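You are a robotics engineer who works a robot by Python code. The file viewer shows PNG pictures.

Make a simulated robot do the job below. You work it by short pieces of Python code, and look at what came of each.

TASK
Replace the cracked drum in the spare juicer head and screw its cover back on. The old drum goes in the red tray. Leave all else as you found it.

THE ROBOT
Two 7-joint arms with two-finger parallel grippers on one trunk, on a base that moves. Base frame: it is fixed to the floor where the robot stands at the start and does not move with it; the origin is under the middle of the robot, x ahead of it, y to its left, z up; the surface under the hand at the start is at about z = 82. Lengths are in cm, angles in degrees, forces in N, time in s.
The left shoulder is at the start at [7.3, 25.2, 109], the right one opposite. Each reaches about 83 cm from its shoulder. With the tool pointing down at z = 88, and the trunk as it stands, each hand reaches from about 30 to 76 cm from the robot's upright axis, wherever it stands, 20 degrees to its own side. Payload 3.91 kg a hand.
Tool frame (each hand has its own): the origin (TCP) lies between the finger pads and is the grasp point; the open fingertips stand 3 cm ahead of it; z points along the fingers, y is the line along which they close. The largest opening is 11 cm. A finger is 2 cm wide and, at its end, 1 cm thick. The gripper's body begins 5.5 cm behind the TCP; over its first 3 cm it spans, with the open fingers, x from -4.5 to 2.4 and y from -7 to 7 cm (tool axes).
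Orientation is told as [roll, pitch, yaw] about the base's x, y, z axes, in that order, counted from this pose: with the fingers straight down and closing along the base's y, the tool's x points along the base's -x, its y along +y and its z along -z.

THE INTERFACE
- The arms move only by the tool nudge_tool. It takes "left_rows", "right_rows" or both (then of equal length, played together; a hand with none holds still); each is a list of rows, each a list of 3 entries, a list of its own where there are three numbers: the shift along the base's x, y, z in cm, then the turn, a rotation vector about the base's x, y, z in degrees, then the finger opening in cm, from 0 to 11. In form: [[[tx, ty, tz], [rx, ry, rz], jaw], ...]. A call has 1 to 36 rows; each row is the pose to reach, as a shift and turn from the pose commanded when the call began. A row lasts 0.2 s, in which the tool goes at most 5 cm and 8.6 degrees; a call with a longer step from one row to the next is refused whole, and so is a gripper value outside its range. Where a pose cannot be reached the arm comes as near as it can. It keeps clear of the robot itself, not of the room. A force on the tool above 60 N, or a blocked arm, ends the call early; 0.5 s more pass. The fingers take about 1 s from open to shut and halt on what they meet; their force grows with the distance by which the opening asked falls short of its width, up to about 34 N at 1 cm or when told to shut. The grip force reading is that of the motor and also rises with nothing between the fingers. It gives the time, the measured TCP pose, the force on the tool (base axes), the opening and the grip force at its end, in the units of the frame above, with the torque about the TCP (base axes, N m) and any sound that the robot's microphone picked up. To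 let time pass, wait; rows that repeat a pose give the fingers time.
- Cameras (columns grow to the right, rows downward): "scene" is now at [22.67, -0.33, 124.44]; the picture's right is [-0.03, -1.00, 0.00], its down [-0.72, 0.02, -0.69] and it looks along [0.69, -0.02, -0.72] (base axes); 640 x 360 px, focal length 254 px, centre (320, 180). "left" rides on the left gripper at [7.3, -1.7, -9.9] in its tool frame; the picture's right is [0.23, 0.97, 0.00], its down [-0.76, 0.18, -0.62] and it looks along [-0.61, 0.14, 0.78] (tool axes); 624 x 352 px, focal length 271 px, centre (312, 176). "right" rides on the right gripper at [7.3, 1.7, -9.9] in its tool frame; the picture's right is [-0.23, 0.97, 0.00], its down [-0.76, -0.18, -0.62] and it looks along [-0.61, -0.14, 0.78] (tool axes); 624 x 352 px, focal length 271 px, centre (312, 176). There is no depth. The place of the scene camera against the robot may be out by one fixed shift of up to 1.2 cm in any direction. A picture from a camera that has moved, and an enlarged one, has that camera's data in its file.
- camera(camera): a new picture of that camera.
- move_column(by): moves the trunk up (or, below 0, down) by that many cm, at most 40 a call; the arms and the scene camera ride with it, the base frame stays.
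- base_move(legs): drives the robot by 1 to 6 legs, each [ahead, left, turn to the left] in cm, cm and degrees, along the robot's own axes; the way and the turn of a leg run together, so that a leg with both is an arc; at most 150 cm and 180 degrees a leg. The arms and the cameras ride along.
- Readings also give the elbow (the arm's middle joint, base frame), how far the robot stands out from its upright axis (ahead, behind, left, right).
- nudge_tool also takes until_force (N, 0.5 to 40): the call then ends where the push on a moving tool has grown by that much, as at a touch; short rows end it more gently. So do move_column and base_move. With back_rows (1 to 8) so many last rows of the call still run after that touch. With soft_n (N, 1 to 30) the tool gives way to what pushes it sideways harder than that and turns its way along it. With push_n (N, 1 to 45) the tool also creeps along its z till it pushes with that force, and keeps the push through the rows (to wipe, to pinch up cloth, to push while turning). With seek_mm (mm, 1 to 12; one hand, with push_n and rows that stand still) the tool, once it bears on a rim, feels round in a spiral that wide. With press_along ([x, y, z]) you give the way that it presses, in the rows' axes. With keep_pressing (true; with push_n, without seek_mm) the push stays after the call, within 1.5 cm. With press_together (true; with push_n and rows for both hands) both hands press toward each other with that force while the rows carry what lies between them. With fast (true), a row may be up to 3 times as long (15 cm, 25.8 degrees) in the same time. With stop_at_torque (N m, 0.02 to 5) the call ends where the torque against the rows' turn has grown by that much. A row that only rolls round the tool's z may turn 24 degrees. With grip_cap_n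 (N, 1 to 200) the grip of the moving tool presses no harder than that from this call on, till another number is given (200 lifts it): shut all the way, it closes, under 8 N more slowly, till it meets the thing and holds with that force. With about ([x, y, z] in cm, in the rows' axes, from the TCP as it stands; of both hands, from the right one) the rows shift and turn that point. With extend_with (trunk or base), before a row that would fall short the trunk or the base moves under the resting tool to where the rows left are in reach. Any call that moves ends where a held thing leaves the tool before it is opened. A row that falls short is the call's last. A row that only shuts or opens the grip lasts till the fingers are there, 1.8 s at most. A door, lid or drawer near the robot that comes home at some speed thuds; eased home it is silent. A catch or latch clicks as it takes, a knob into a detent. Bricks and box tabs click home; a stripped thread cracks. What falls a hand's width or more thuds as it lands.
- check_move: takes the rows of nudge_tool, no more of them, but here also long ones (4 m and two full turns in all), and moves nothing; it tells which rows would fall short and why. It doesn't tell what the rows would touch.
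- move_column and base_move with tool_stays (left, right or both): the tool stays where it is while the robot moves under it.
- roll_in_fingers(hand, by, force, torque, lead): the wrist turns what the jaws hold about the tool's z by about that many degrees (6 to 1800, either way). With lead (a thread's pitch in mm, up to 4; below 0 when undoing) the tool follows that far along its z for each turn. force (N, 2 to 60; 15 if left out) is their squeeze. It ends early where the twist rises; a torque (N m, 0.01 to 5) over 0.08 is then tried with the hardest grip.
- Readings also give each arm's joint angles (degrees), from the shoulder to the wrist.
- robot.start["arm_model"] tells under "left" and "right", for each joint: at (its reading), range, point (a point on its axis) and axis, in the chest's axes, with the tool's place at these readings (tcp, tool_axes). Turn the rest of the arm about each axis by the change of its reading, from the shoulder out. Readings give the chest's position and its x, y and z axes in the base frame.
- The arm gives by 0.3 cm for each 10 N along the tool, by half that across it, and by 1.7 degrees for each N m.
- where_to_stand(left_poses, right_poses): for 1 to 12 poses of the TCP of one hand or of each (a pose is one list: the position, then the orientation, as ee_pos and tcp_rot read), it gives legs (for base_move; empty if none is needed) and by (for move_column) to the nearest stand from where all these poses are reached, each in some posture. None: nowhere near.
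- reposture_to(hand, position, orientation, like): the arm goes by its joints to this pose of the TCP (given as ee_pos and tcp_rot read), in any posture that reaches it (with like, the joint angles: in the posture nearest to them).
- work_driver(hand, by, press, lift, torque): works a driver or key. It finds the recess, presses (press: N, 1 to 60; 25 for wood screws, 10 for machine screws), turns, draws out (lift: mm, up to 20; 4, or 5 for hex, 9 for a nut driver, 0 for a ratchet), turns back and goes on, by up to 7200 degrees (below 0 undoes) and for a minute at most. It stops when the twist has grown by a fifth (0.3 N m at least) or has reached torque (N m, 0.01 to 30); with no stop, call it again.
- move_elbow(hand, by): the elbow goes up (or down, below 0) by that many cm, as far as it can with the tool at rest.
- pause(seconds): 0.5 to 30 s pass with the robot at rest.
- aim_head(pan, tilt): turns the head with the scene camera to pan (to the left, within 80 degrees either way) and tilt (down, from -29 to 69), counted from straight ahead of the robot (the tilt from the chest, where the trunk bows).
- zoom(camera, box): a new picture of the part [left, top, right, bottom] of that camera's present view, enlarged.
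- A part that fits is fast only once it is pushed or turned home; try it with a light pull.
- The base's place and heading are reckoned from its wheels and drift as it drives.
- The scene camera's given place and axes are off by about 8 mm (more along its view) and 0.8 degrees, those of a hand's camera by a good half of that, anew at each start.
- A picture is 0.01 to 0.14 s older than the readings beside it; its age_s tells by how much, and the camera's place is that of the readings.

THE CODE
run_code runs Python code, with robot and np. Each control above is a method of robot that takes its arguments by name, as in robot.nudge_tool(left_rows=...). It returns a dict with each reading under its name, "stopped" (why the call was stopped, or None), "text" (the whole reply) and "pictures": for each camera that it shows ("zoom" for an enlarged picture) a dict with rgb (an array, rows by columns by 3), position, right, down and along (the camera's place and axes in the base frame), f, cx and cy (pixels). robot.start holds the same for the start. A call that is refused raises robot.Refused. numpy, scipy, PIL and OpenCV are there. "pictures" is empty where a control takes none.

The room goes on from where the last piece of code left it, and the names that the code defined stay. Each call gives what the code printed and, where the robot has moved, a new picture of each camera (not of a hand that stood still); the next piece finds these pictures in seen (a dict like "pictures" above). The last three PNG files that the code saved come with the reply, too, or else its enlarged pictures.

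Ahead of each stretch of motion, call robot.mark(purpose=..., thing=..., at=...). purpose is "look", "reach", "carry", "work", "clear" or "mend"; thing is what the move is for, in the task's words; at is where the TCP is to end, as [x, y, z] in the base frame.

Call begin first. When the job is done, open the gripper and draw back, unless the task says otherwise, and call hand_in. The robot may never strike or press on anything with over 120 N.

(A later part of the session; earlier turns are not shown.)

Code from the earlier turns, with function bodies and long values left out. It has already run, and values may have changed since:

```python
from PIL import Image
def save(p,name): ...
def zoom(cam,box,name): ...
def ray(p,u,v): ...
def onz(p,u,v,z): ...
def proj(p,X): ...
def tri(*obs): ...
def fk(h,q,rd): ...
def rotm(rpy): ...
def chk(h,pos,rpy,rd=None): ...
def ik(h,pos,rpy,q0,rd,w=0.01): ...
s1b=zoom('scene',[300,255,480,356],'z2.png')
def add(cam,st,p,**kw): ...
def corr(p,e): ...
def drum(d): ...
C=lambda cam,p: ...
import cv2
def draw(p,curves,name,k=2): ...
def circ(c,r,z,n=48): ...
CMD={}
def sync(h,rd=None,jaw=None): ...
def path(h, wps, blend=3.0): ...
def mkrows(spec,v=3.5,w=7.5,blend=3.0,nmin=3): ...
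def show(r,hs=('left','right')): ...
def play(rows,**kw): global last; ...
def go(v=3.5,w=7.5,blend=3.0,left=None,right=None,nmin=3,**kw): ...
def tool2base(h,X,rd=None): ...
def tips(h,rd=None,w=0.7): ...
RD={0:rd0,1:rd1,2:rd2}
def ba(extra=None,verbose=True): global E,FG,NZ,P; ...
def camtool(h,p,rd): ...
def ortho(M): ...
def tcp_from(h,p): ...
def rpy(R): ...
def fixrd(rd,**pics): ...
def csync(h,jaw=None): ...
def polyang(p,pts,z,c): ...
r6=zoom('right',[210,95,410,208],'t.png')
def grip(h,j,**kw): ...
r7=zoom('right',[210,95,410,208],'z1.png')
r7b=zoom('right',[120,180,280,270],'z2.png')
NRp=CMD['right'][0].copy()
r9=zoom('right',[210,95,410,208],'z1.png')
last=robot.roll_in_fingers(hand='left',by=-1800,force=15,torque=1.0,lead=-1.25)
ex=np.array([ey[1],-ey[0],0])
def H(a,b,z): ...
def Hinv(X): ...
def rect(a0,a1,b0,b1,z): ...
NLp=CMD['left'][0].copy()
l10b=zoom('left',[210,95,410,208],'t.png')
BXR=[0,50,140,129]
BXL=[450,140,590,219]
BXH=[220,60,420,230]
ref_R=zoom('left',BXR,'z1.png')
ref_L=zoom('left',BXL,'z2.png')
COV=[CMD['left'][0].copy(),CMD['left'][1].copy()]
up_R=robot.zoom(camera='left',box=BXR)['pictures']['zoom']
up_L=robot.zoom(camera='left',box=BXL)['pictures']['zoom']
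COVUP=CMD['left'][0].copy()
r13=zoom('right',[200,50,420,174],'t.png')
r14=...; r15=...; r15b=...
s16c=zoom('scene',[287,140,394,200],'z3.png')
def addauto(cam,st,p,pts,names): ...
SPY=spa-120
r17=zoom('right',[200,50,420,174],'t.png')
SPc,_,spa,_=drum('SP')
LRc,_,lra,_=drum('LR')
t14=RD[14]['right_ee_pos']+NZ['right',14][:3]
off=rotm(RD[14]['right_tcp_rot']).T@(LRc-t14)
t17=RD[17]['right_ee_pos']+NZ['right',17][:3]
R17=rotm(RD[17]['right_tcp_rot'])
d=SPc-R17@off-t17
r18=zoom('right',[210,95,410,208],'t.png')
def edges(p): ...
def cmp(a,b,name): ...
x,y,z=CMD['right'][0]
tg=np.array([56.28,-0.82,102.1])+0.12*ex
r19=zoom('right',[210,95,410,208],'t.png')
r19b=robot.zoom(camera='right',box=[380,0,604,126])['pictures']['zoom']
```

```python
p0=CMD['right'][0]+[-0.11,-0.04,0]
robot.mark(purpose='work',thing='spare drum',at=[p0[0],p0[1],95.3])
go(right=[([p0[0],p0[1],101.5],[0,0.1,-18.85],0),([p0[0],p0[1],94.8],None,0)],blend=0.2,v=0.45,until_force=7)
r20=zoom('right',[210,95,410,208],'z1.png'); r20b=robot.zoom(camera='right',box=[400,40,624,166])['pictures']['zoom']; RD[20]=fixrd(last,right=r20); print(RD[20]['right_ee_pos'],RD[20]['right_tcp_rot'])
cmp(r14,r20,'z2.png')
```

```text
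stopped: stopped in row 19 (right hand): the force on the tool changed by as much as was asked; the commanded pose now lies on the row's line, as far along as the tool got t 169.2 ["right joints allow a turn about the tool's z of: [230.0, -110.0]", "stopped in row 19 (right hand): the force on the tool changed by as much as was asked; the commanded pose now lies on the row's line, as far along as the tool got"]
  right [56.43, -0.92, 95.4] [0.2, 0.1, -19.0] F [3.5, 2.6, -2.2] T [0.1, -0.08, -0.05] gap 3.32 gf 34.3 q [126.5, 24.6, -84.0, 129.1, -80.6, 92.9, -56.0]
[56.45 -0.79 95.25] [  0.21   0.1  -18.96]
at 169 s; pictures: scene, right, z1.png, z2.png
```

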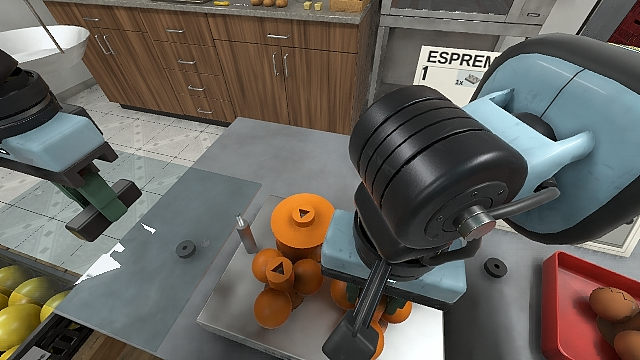

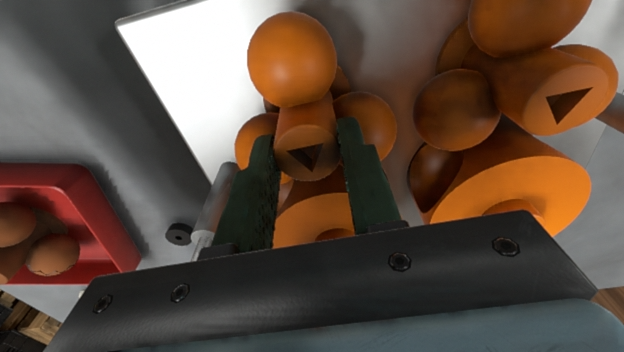

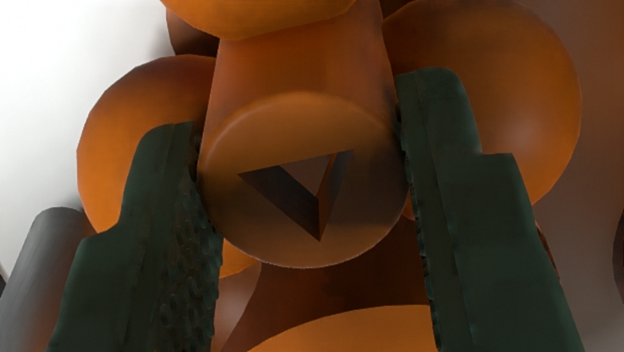

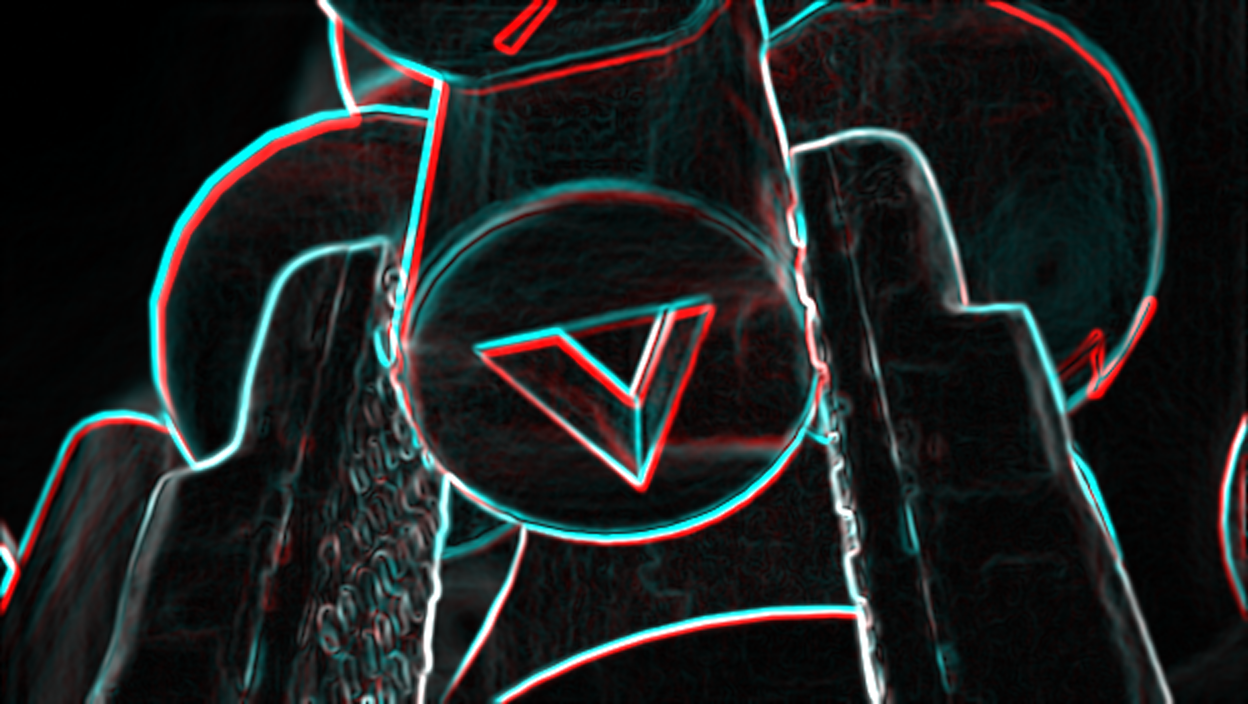

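```python
csync('right',0); x,y,z=CMD['right'][0]
robot.mark(purpose='clear',thing='new drum',at=[x,y,z])
grip('right',4.8)
robot.mark(purpose='carry',thing='cover',at=COV[0].tolist())
go(right=[([x,y,102.3],None,4.8),([NRp[0],NRp[1],101],[0.1,0.2,-19],4.8)],left=[(COVUP,None,0)],blend=2,v=2.5)
def lz(b): return robot.zoom(camera='left',box=b)['pictures']['zoom']
n_R,n_L,n_H=lz(BXR),lz(BXL),lz(BXH)
print(tcp_from('left',n_R)[0],rpy(tcp_from('left',n_R)[1]),tcp_from('left',up_R)[0],rpy(tcp_from('left',up_R)[1]))
cmp(up_R,n_R,'z1.png'); cmp(up_L,n_L,'z2.png')
s21=robot.zoom(camera='scene',box=[300,255,480,356])['pictures']['zoom']; cmp(s1b,s21,'z3.png')
```

```text
stopped: None t 170.0 ["right joints allow a turn about the tool's z of: [230.0, -110.0]"]
  right [56.32, -0.99, 95.42] [0.2, 0.1, -19.0] F [-0.1, -0.6, 0.0] T [0.0, 0.04, -0.03] gap 4.79 gf 0.0 q [126.5, 24.5, -84.0, 129.2, -80.6, 92.9, -55.9]
stopped: None t 173.5 ["left joints allow a turn about the tool's z of: [250.0, -110.0]", "right joints allow a turn about the tool's z of: [270.0, -70.0]"]
  left [62.41, 3.23, 101.35] [0.0, 0.0, -19.5] F [-0.3, 0.0, -4.3] T [-0.01, 0.04, 0.0] gap 2.19 gf 33.7 q [130.9, 11.2, -79.8, 105.7, 103.0, -98.8, 76.9]
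  right [63.72, -24.84, 101.13] [-0.2, 0.2, -18.9] F [-0.5, -0.6, 0.6] T [0.02, -0.02, -0.01] gap 4.79 gf 0.1 q [125.0, 64.5, -73.0, 123.3, -76.4, 106.5, -100.0]
[ 62.38   3.29 101.38] [ -0.1   -0.01 -19.53] [ 62.34   3.2  101.5 ] [  0.05  -0.01 -19.63]
at 173 s; pictures: scene, right, left, z1.png, z2.png, z3.png
```

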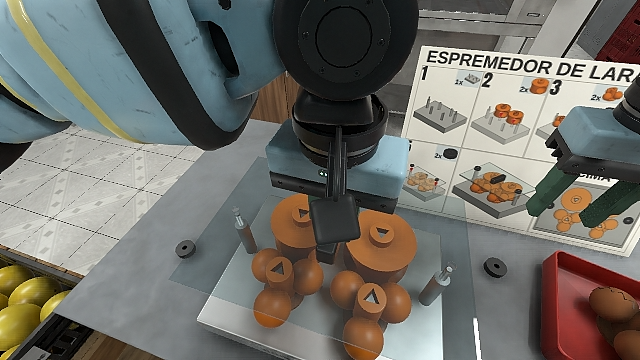

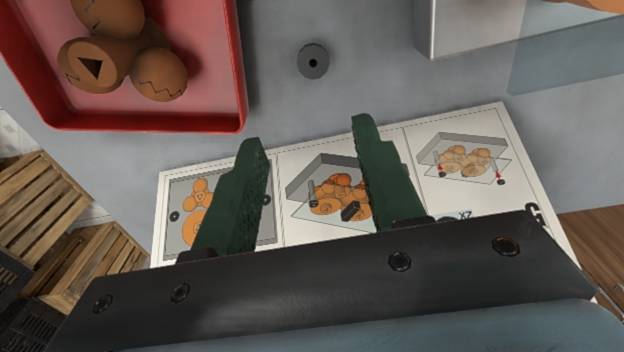

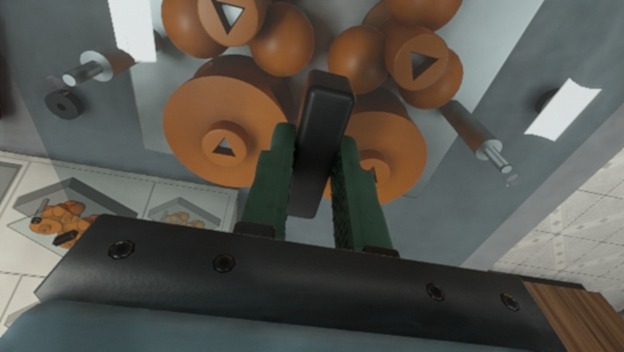

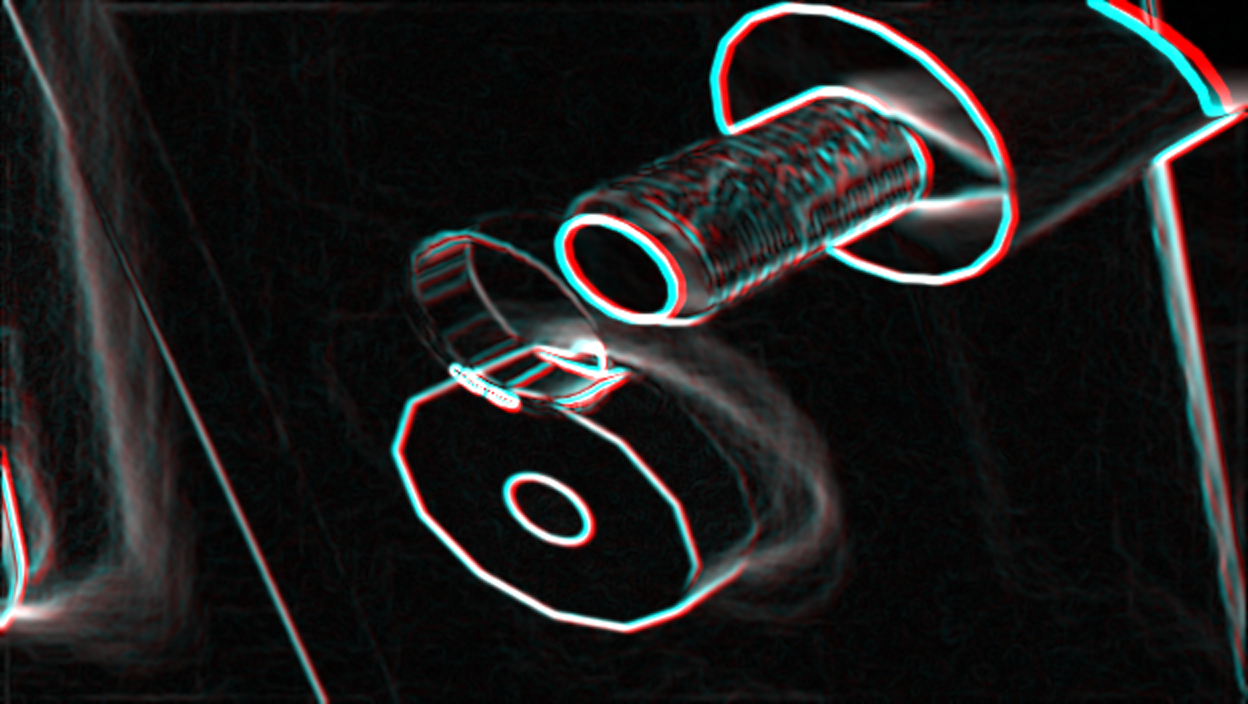

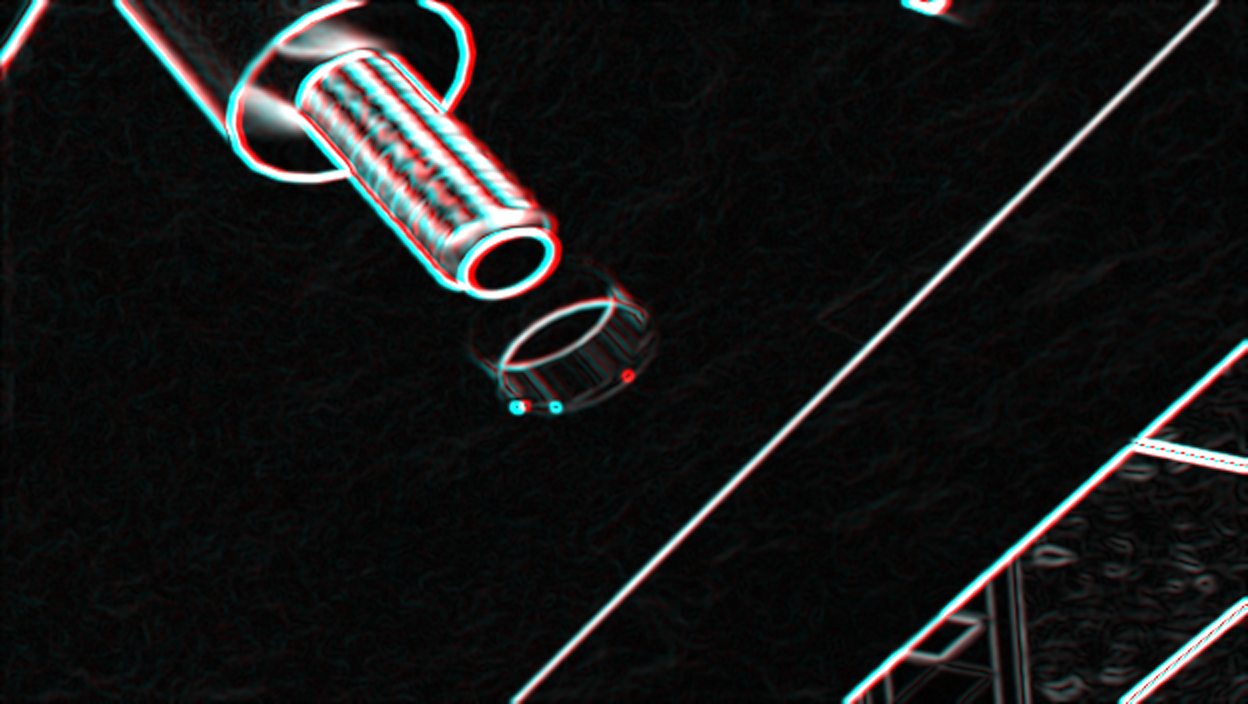

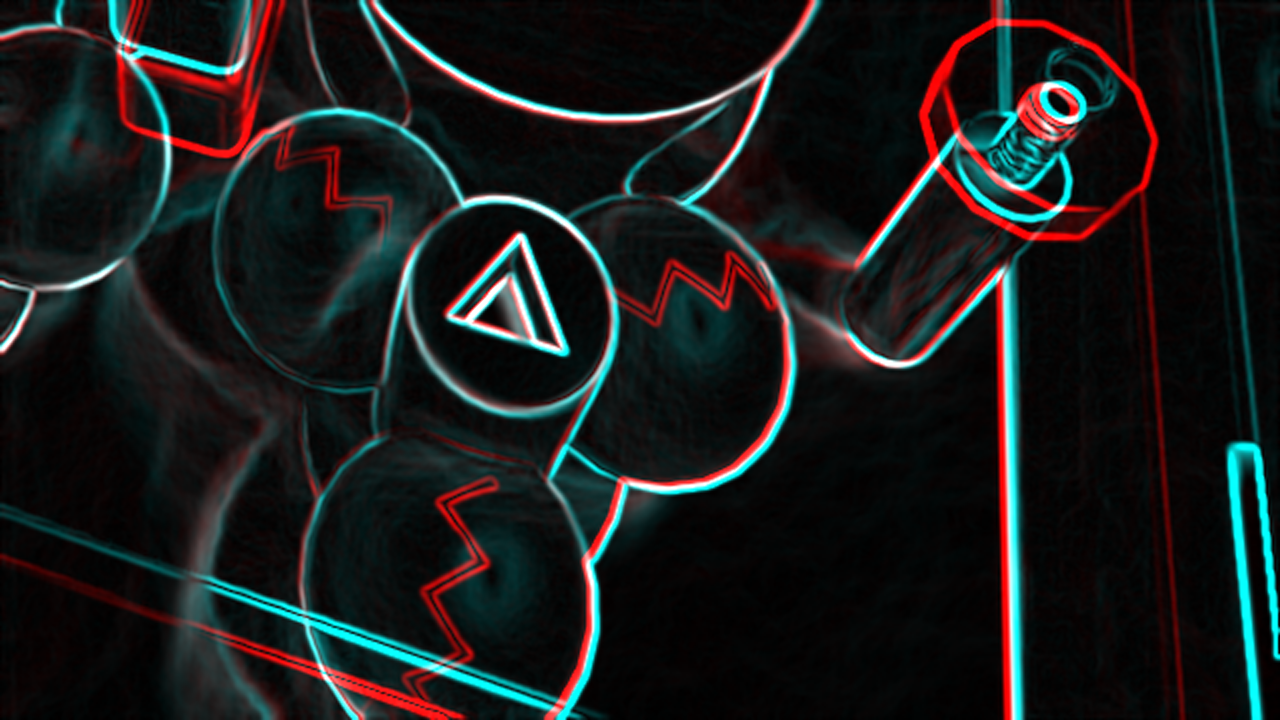

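```python
go(left=[(COV[0]+[0,-0.02,-0.5],None,0)],v=0.35,until_force=8)
m_R,m_L=lz(BXR),lz(BXL); print(tcp_from('left',m_R)[0],tcp_from('left',ref_R)[0])
cmp(ref_R,m_R,'z1.png'); cmp(ref_L,m_L,'z2.png')
```

```text
stopped: stopped in row 13 (left hand): the force on the tool changed by as much as was asked; the commanded pose now lies on the row's line, as far along as the tool got t 176.5 ["left joints allow a turn about the tool's z of: [250.0, -110.0]", "stopped in row 13 (left hand): the force on the tool changed by as much as was asked; the commanded pose now lies on the row's line, as far along as the tool got"]
  left [62.37, 3.2, 98.55] [0.0, 0.0, -19.3] F [0.2, 0.7, -3.2] T [-0.01, -0.01, 0.08] gap 2.19 gf 34.0 q [128.1, 11.4, -81.9, 107.3, 99.8, -96.8, 77.6]
[62.41  3.24 98.54] [62.33  3.17 98.5 ]
at 177 s; pictures: scene, left, z1.png, z2.png
```

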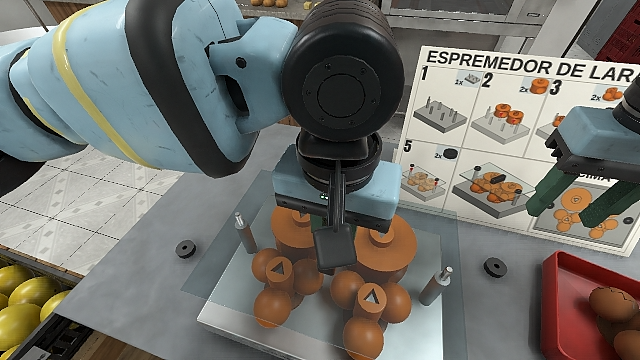

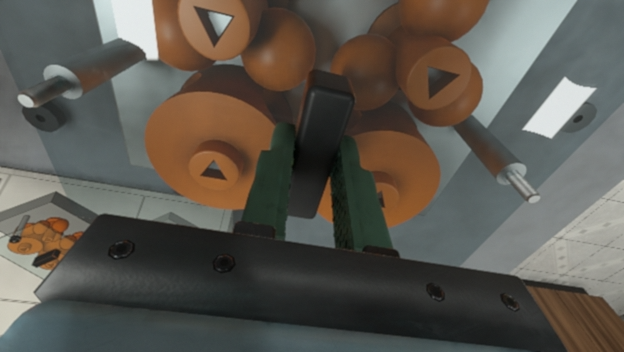

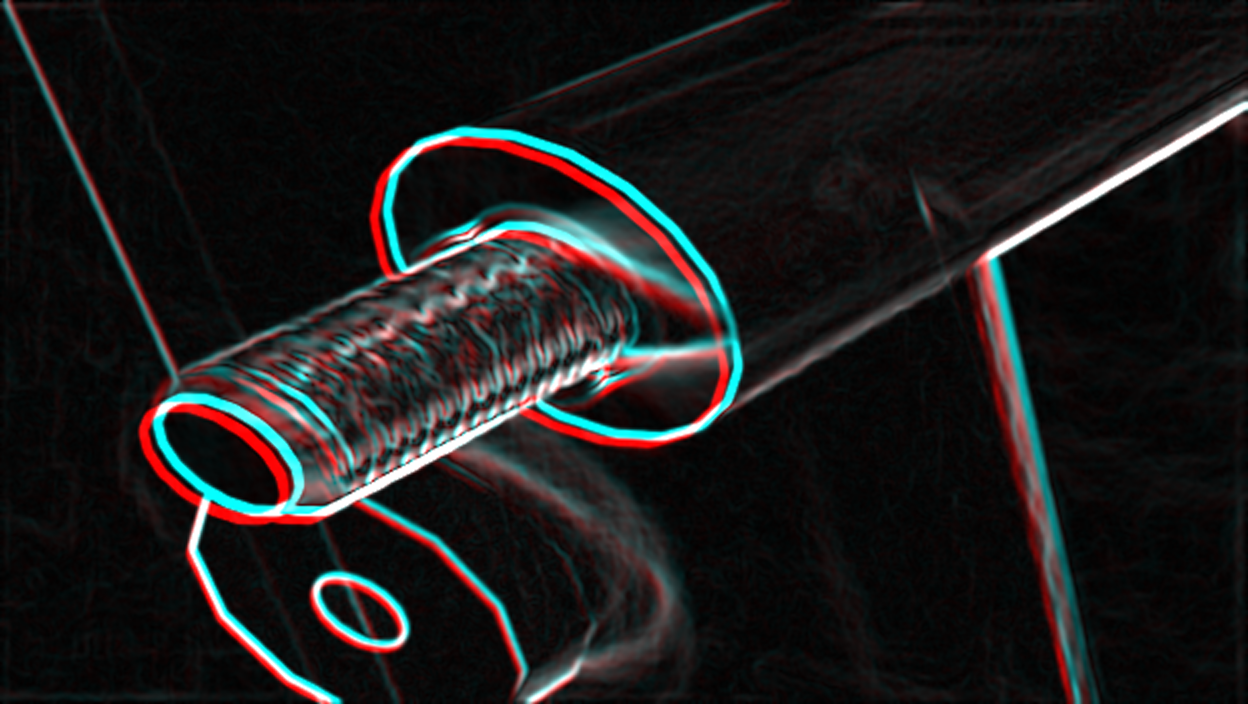

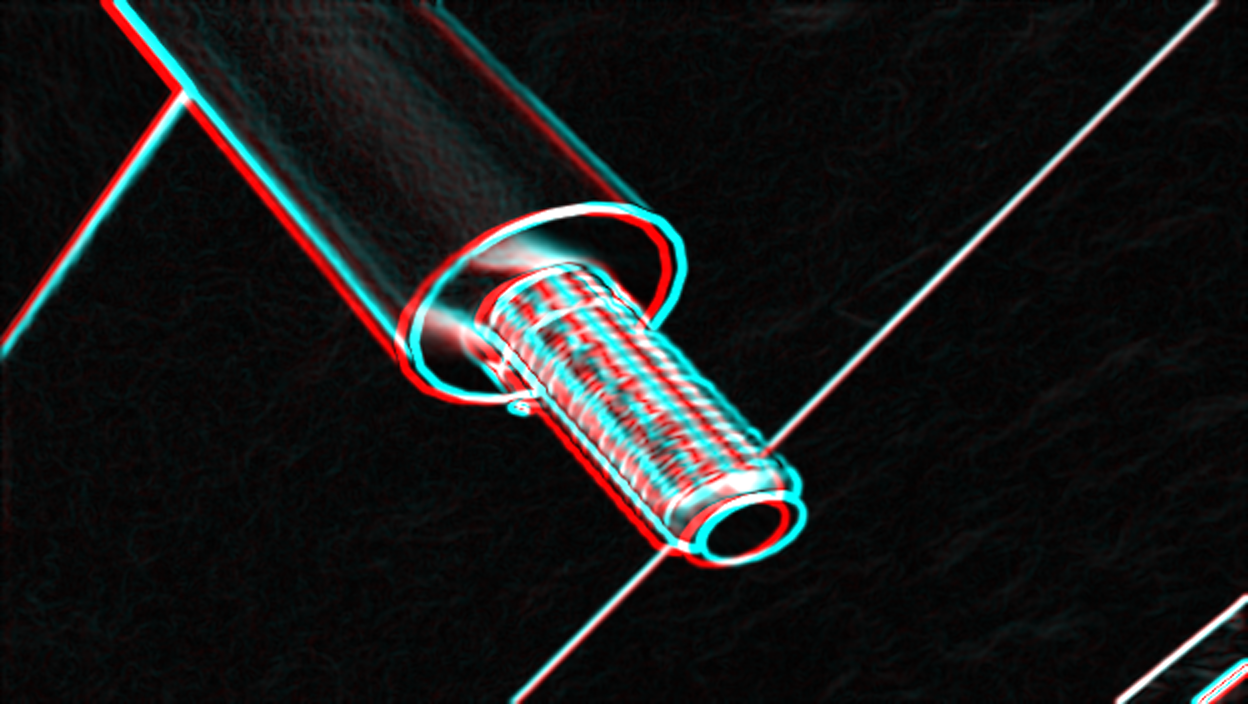

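```python
csync('left',0); x,y,z=CMD['left'][0]
pr=robot.zoom(camera='right',box=[260,30,364,89])['pictures']['zoom']; tr,Rr_=tcp_from('right',pr); print(tr,rpy(Rr_),CMD['right'][0],rpy(CMD['right'][1]))
CMD['right'][0]=(2*tr+np.array(last['right_ee_pos']))/3; CMD['right'][1]=rotm((rpy(Rr_)+last['right_tcp_rot'])/2)
robot.mark(purpose='clear',thing='cover',at=[x,y,z])
grip('left',4.8)
robot.mark(purpose='reach',thing='cover nuts',at=[NLp[0],NLp[1],85.65])
go(left=[([x,y,102.5],None,4.8),([69.58,28.9,102.5],[0,0,-18.7],4.8),([69.58,28.9,85.68],None,4.8)],right=[([63.85,-24.51,85.7],[0,0,-18.9],4.8)],blend=3,v=3.0)
r22=zoom('right',[210,95,410,208],'t.png'); l22=zoom('left',[210,95,410,208],'t.png')
print(tcp_from('right',r22)[0],tcp_from('left',l22)[0])
cmp(r9,r22,'z1.png'); cmp(l10b,l22,'z2.png')
```

```text
[ 63.82 -24.7  101.11] [ -0.09   0.19 -18.95] [ 63.86 -24.49 101.  ] [  0.1   0.2 -19. ]
stopped: None t 177.1 ["left joints allow a turn about the tool's z of: [250.0, -110.0]"]
  left [62.38, 3.2, 98.56] [0.0, 0.0, -19.3] F [0.1, 0.1, -0.3] T [0.01, -0.02, -0.01] gap 4.79 gf 0.1 q [128.1, 11.4, -81.9, 107.3, 99.8, -96.8, 77.6]
stopped: None t 181.1 ["left joints allow a turn about the tool's z of: [210.0, -130.0]", "right joints allow a turn about the tool's z of: [270.0, -70.0]"]
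  left [69.4, 28.96, 85.52] [-0.1, 0.0, -18.9] F [0.1, 0.4, -0.7] T [0.0, -0.03, 0.0] gap 4.79 gf 0.0 q [112.9, 52.8, -87.7, 115.3, 84.1, -88.4, 43.7]
  right [63.73, -24.65, 85.74] [-0.2, 0.2, -18.9] F [-0.1, -0.3, -0.4] T [0.02, -0.03, 0.01] gap 4.79 gf 0.1 q [108.9, 66.6, -84.1, 126.7, -96.6, 89.0, -101.2]
[ 63.7  -24.54  85.72] [69.48 28.85 85.53]
at 181 s; pictures: scene, right, left, t.png, z1.png, z2.png
```

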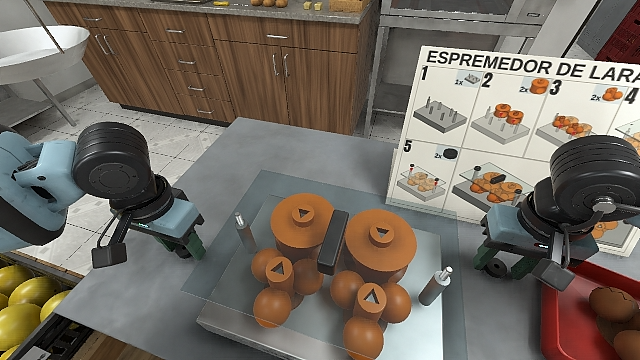

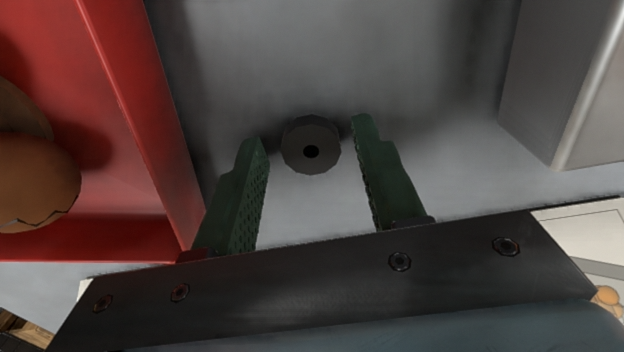

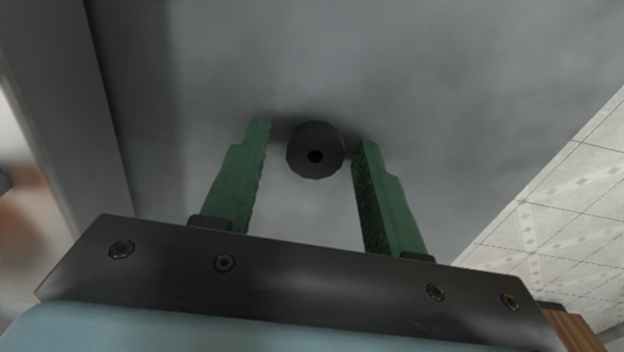

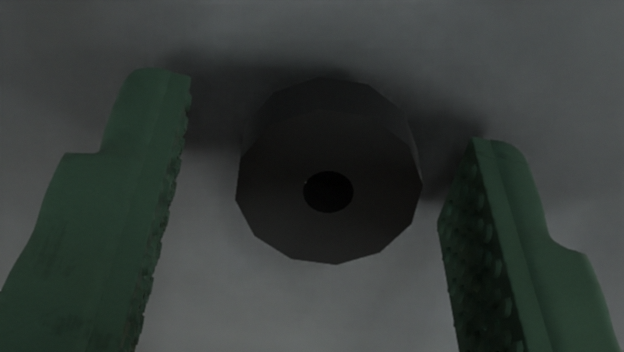

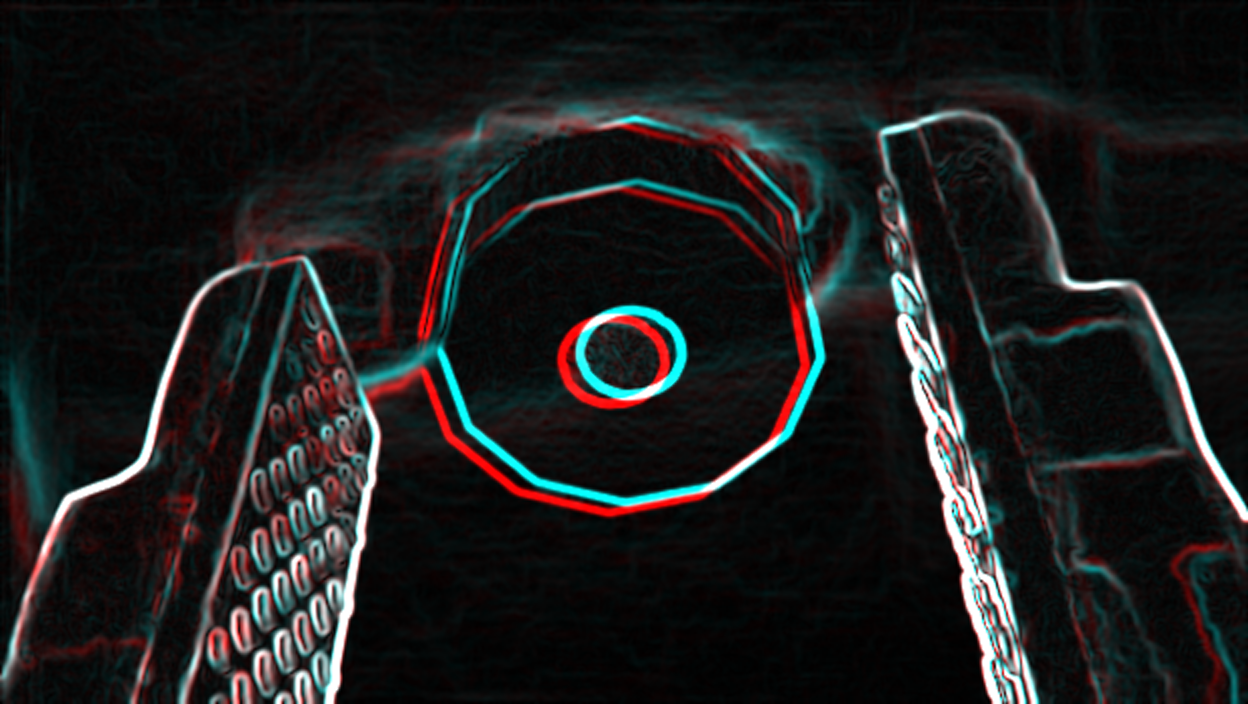

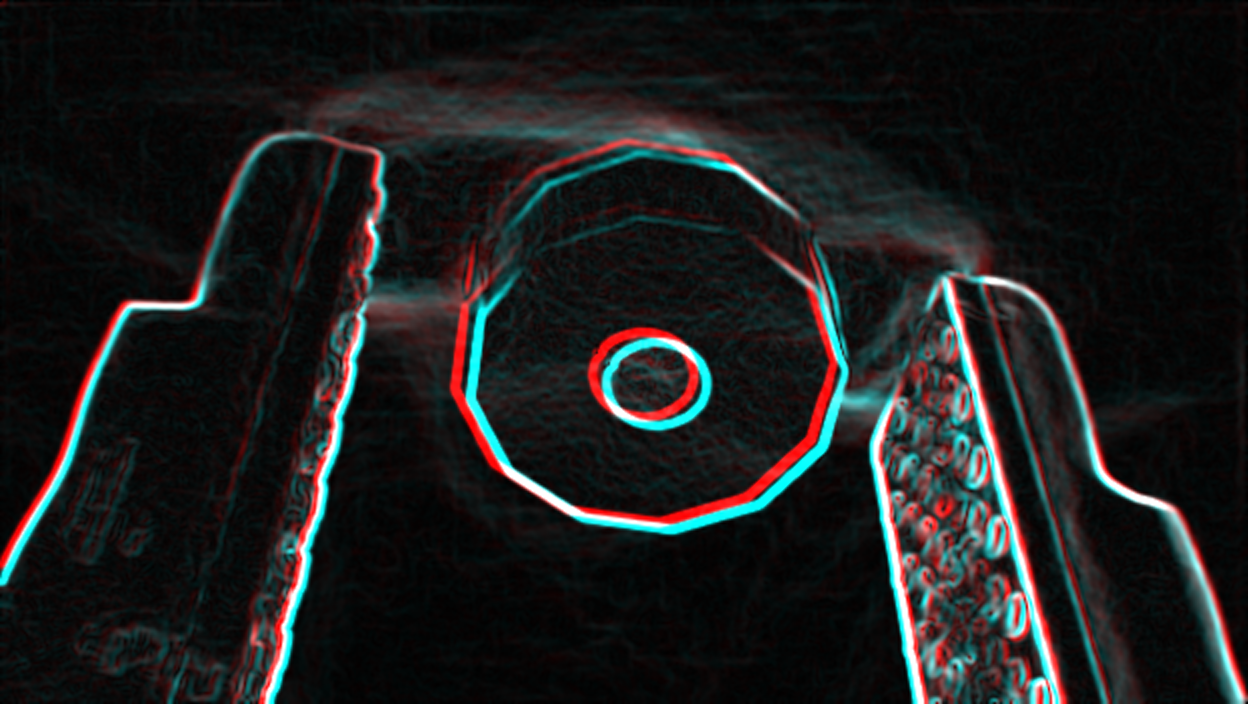

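```python
play({'right_rows':[[[.12,.1,0],[0,0,0],3.9],[[.12,.1,0],[0,0,0],0]],'left_rows':[[[.15,.06,.05],[0,0,0],3.9],[[.15,.06,.05],[0,0,0],0]]},grip_cap_n=25)
CMD['right'][0]=np.array([63.84,-24.49,85.71]); CMD['left'][0]=np.array([69.62,28.94,85.6])
xr,yr,_=CMD['right'][0]; xl,yl,_=CMD['left'][0]
RS=P['RS'][:2].copy(); LS=P['LS'][:2].copy()
robot.mark(purpose='carry',thing='cover nuts',at=[*RS,98.7])
go(right=[([xr,yr,101.3],None,0),([*RS,101.3],[0,0,-19],0),([*RS,100.6],None,0)],left=[([xl,yl,101.3],None,0),([*LS,101.3],[0,0,-19],0),([*LS,100.6],None,0)],blend=3,v=3.0)
r23=zoom('right',[225,80,395,176],'t.png'); l23=zoom('left',[228,82,398,178],'t.png'); RD[23]=fixrd(last,right=r23,left=l23)
for h,p,n,f in (('right',r23,'RS','z1.png'),('left',l23,'LS','z2.png')):
    t=RD[23][h+'_ee_pos']; print(h,t,RD[23][h+'_tcp_rot'],P[n])
    draw(C(h,p),[circ(P[n],.9,94.65),circ(P[n],.4,94.65),circ(t,.42,t[2]-2.05),circ(t,1.6,t[2]-2.05),circ(t,1.6,t[2]-3.25)],f)
t=RD[7]['right_ee_pos']; n='RS'
draw(C('right',r7),[circ(P[n],.9,94.65),circ(P[n],.4,94.65),circ(t,.42,t[2]-1.9),circ(t,1.6,t[2]-1.9),circ(t,1.6,t[2]-3.1)],'z3.png')
```

```text
stopped: None t 182.6 ["left joints allow a turn about the tool's z of: [210.0, -130.0]", "right joints allow a turn about the tool's z of: [270.0, -70.0]"]
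  right [63.89, -24.57, 85.71] [0.0, -0.1, -19.0] F [0.4, 0.2, 0.0] T [0.01, 0.01, -0.01] gap 3.01 gf 20.0 q [108.9, 66.4, -84.0, 126.6, -96.9, 89.0, -101.0]
  left [69.65, 28.83, 85.66] [-0.1, 0.0, -18.9] F [0.5, 0.2, 0.9] T [-0.03, -0.01, 0.04] gap 2.9 gf 22.2 q [113.0, 52.6, -87.6, 114.9, 84.3, -88.5, 43.4]
stopped: None t 185.7 ["left joints allow a turn about the tool's z of: [230.0, -110.0]", "right joints allow a turn about the tool's z of: [250.0, -100.0]"]
  left [66.82, 15.77, 100.77] [-0.1, 0.0, -19.0] F [0.2, 0.2, -0.1] T [0.02, 0.01, 0.0] gap 2.9 gf 21.6 q [128.4, 32.1, -79.6, 112.2, 101.8, -100.7, 63.0]
  right [57.84, -9.69, 100.5] [-0.2, -0.1, -19.0] F [0.8, -0.2, -0.5] T [0.0, -0.01, -0.03] gap 3.01 gf 20.2 q [127.4, 40.4, -74.8, 132.1, -72.8, 101.0, -67.1]
right [ 57.88  -9.48 100.43] [ -0.07  -0.2  -18.85] [58.01 -9.53 96.56]
left [ 66.82  15.82 100.73] [ -0.11  -0.   -18.96] [66.8  15.9  96.55]
at 186 s; pictures: scene, right, left, z1.png, z2.png, z3.png
```

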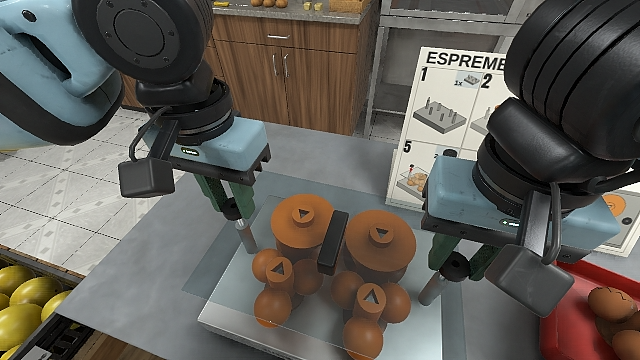

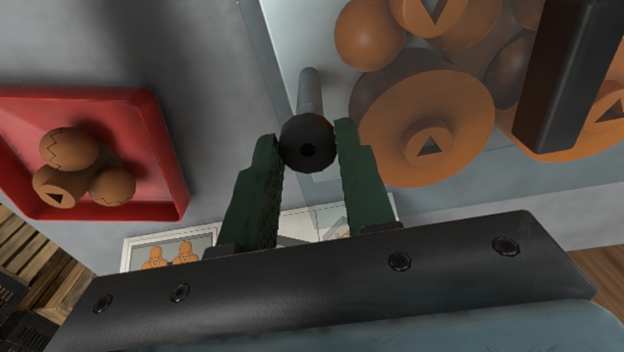

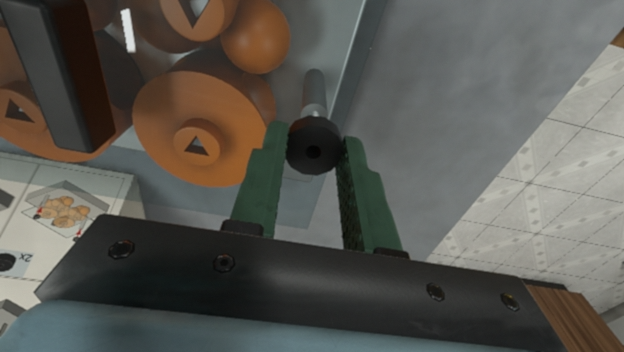

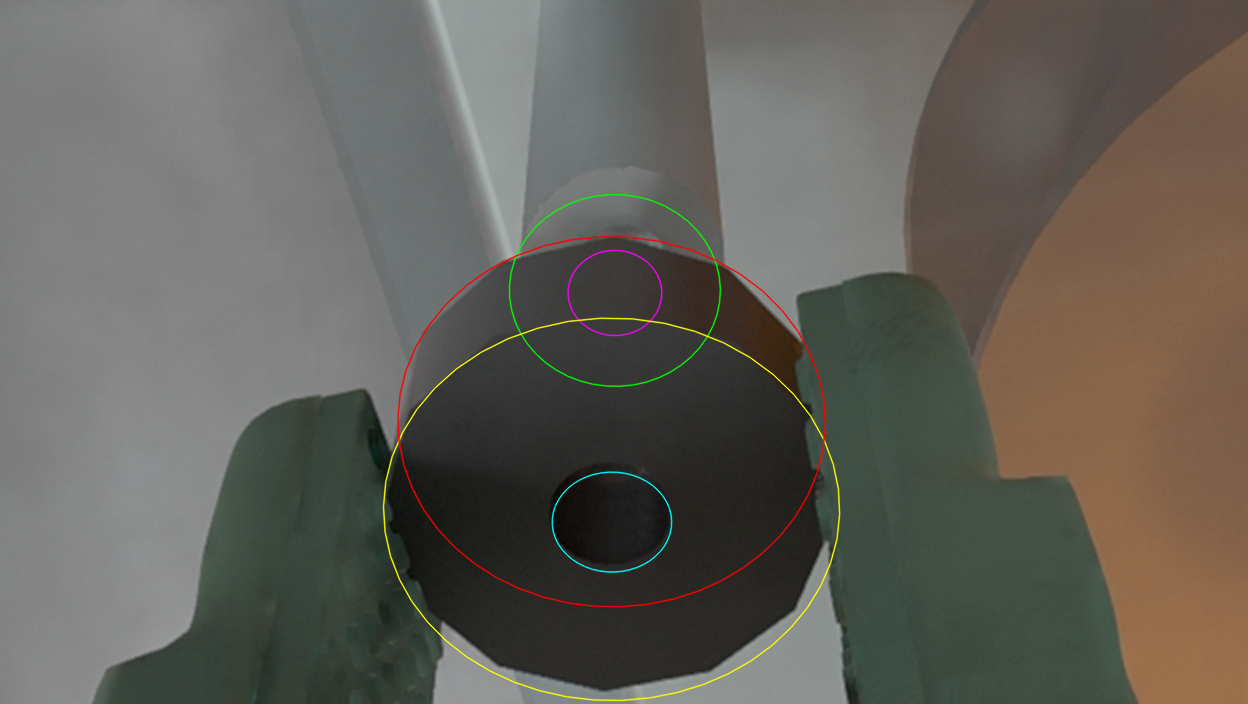

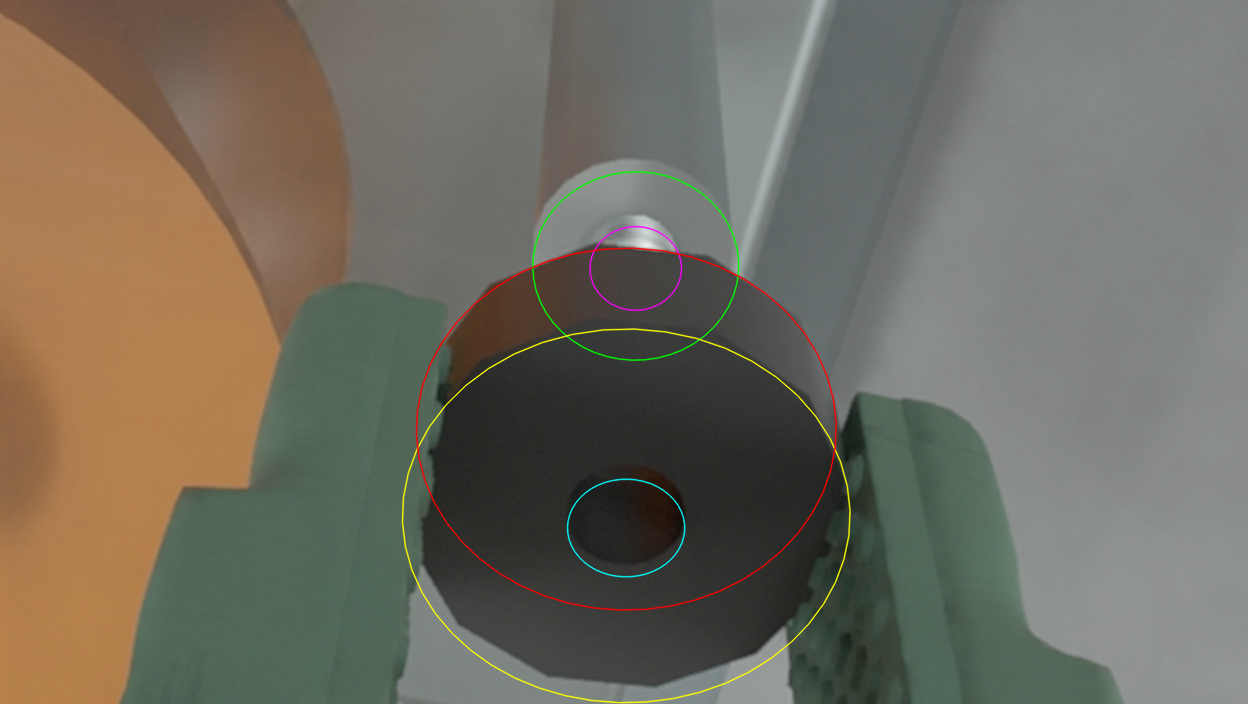

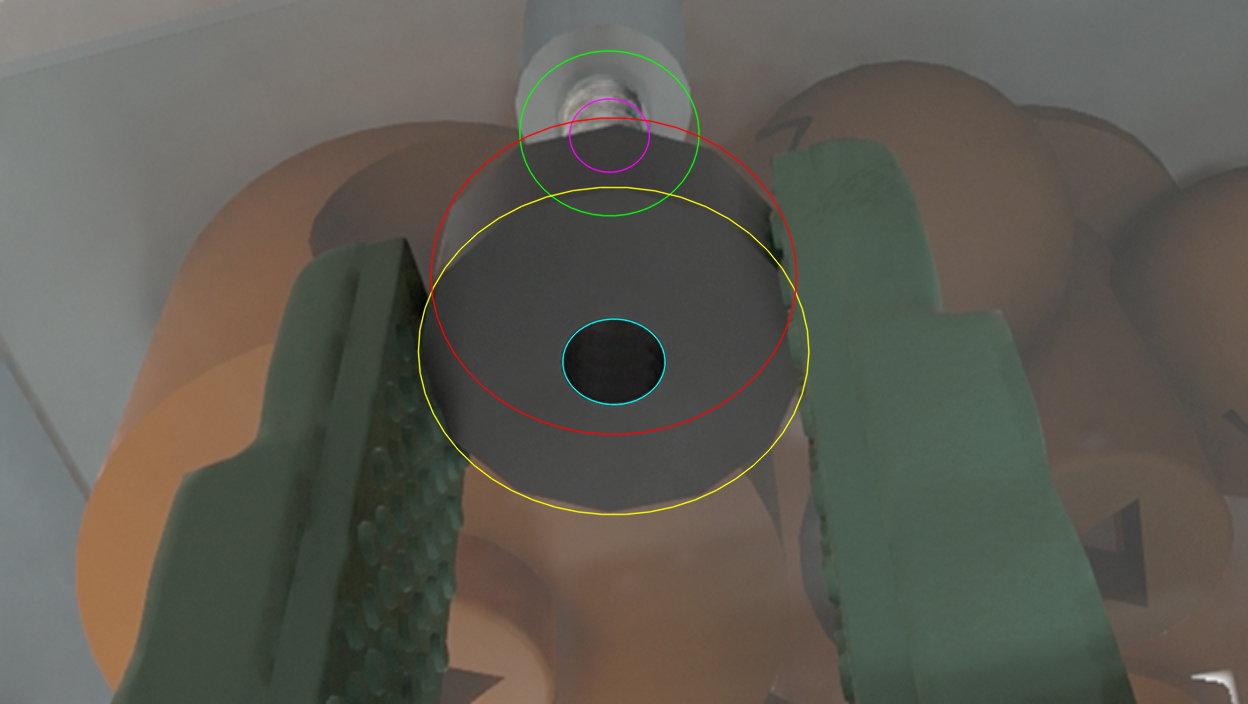

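```python
def intool(h,p,X):
    t,R=tcp_from(h,p); return R.T@(X-t)
for zz in (94.3,94.45):
    print(zz,intool('right',r7,onz(C('right',r7),302,54,zz)),intool('right',r23,onz(C('right',r23),311.5,131.5,zz)),intool('left',l23,onz(C('left',l23),317,126.5,zz)))
r23b=zoom('right',[370,100,510,179],'t.png'); l23b=zoom('left',[130,105,270,184],'t.png')
draw(C('right',r23b),[np.array([P['UR'+k] for k in 'abca'])],'z1.png'); draw(C('left',l23b),[np.array([P['UL'+k] for k in 'abca'])],'z2.png')
print('post top',onz(C('left',ref_L),266,151,94.45),onz(C('left',ref_L),367,265,96.55),onz(C('left',ref_R),277,143,94.45),onz(C('left',ref_R),107,231,96.55))
```

```text
94.3 [ 0.19 -0.04  6.25] [-0.03  0.1   6.13] [0.01 0.08 6.43]
94.45 [ 0.26 -0.03  6.1 ] [0.04 0.12 5.98] [0.09 0.07 6.28]
post top [66.53 15.52 94.45] [66.84 15.78 96.55] [57.9  -9.33 94.45] [58.02 -9.67 96.55]
at 186 s; pictures: t.png, z1.png, z2.png
```

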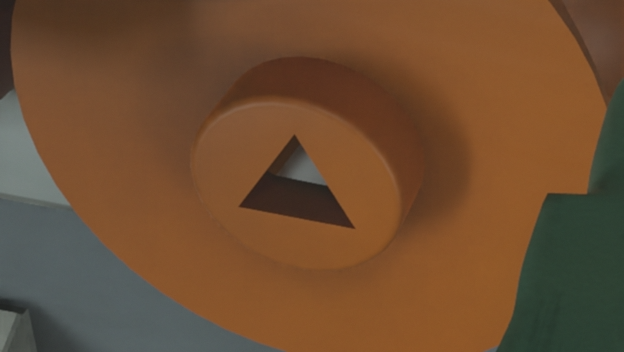

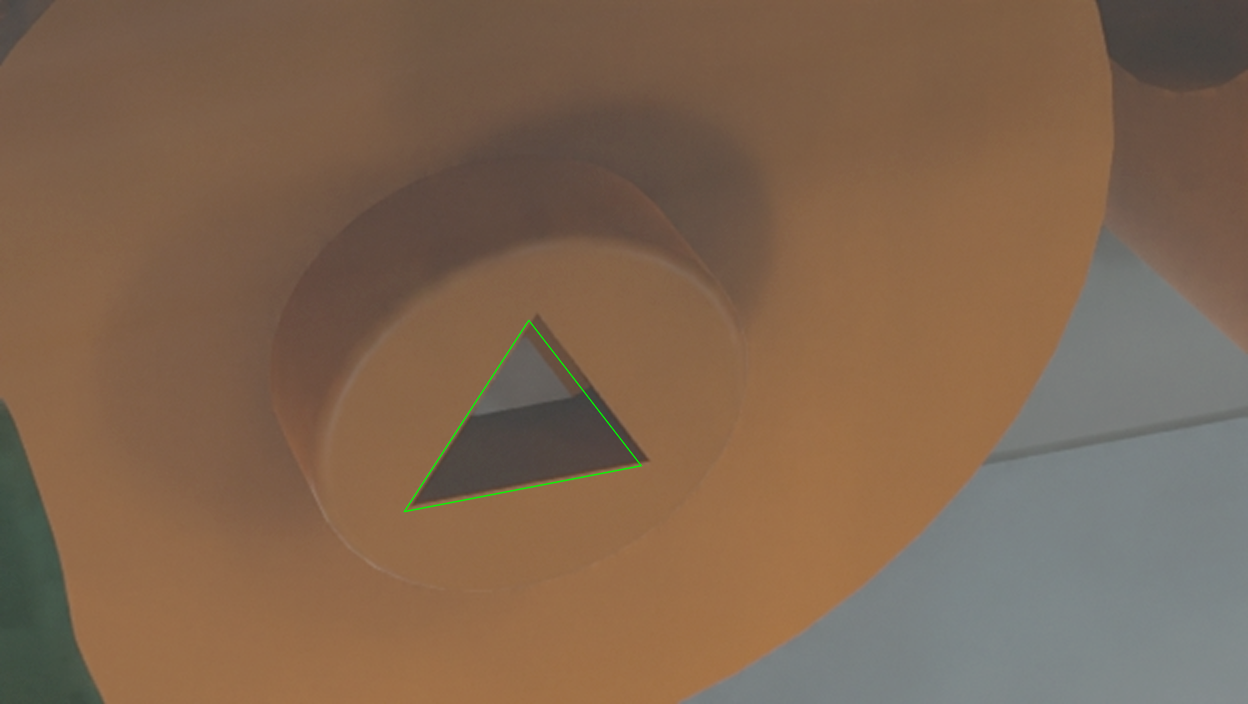

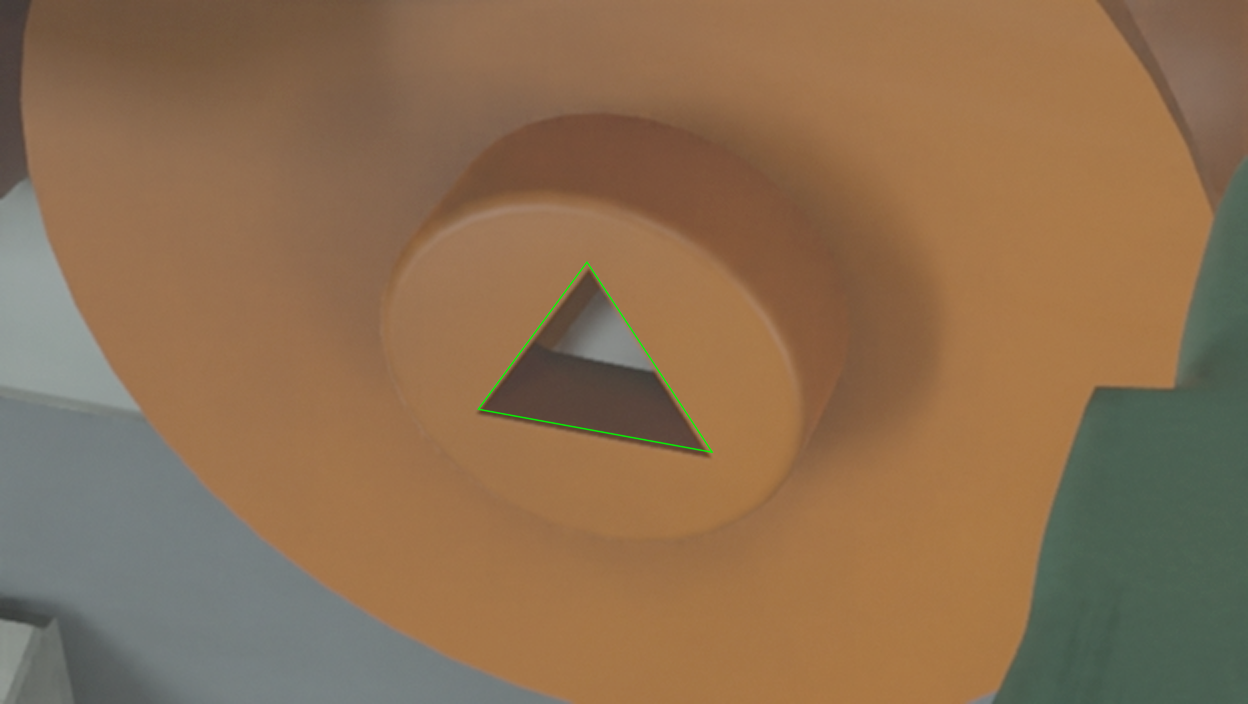

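```python
p0=CMD['right'][0]+[0.14,0.04,0]
robot.mark(purpose='carry',thing='right cover nut',at=[*RS,98.7])
go(right=[([p0[0],p0[1],100.2],None,0),([p0[0],p0[1],98.2],None,0)],blend=0.1,v=0.25,until_force=5)
r24=zoom('right',[210,95,410,208],'z1.png'); print(tcp_from('right',r24)[0])
```

```text
stopped: stopped in row 10 (right hand): the force on the tool changed by as much as was asked; the commanded pose now lies on the row's line, as far along as the tool got t 188.2 ["right joints allow a turn about the tool's z of: [250.0, -100.0]", "stopped in row 10 (right hand): the force on the tool changed by as much as was asked; the commanded pose now lies on the row's line, as far along as the tool got"]
  right [58.12, -9.61, 98.77] [-0.3, 0.0, -19.0] F [-3.5, 1.4, 0.0] T [-0.07, 0.07, 0.0] gap 2.96 gf 19.7 q [125.2, 40.7, -76.0, 132.7, -75.7, 100.2, -67.5]
[58.06 -9.54 98.71]
at 188 s; pictures: scene, right, z1.png
```

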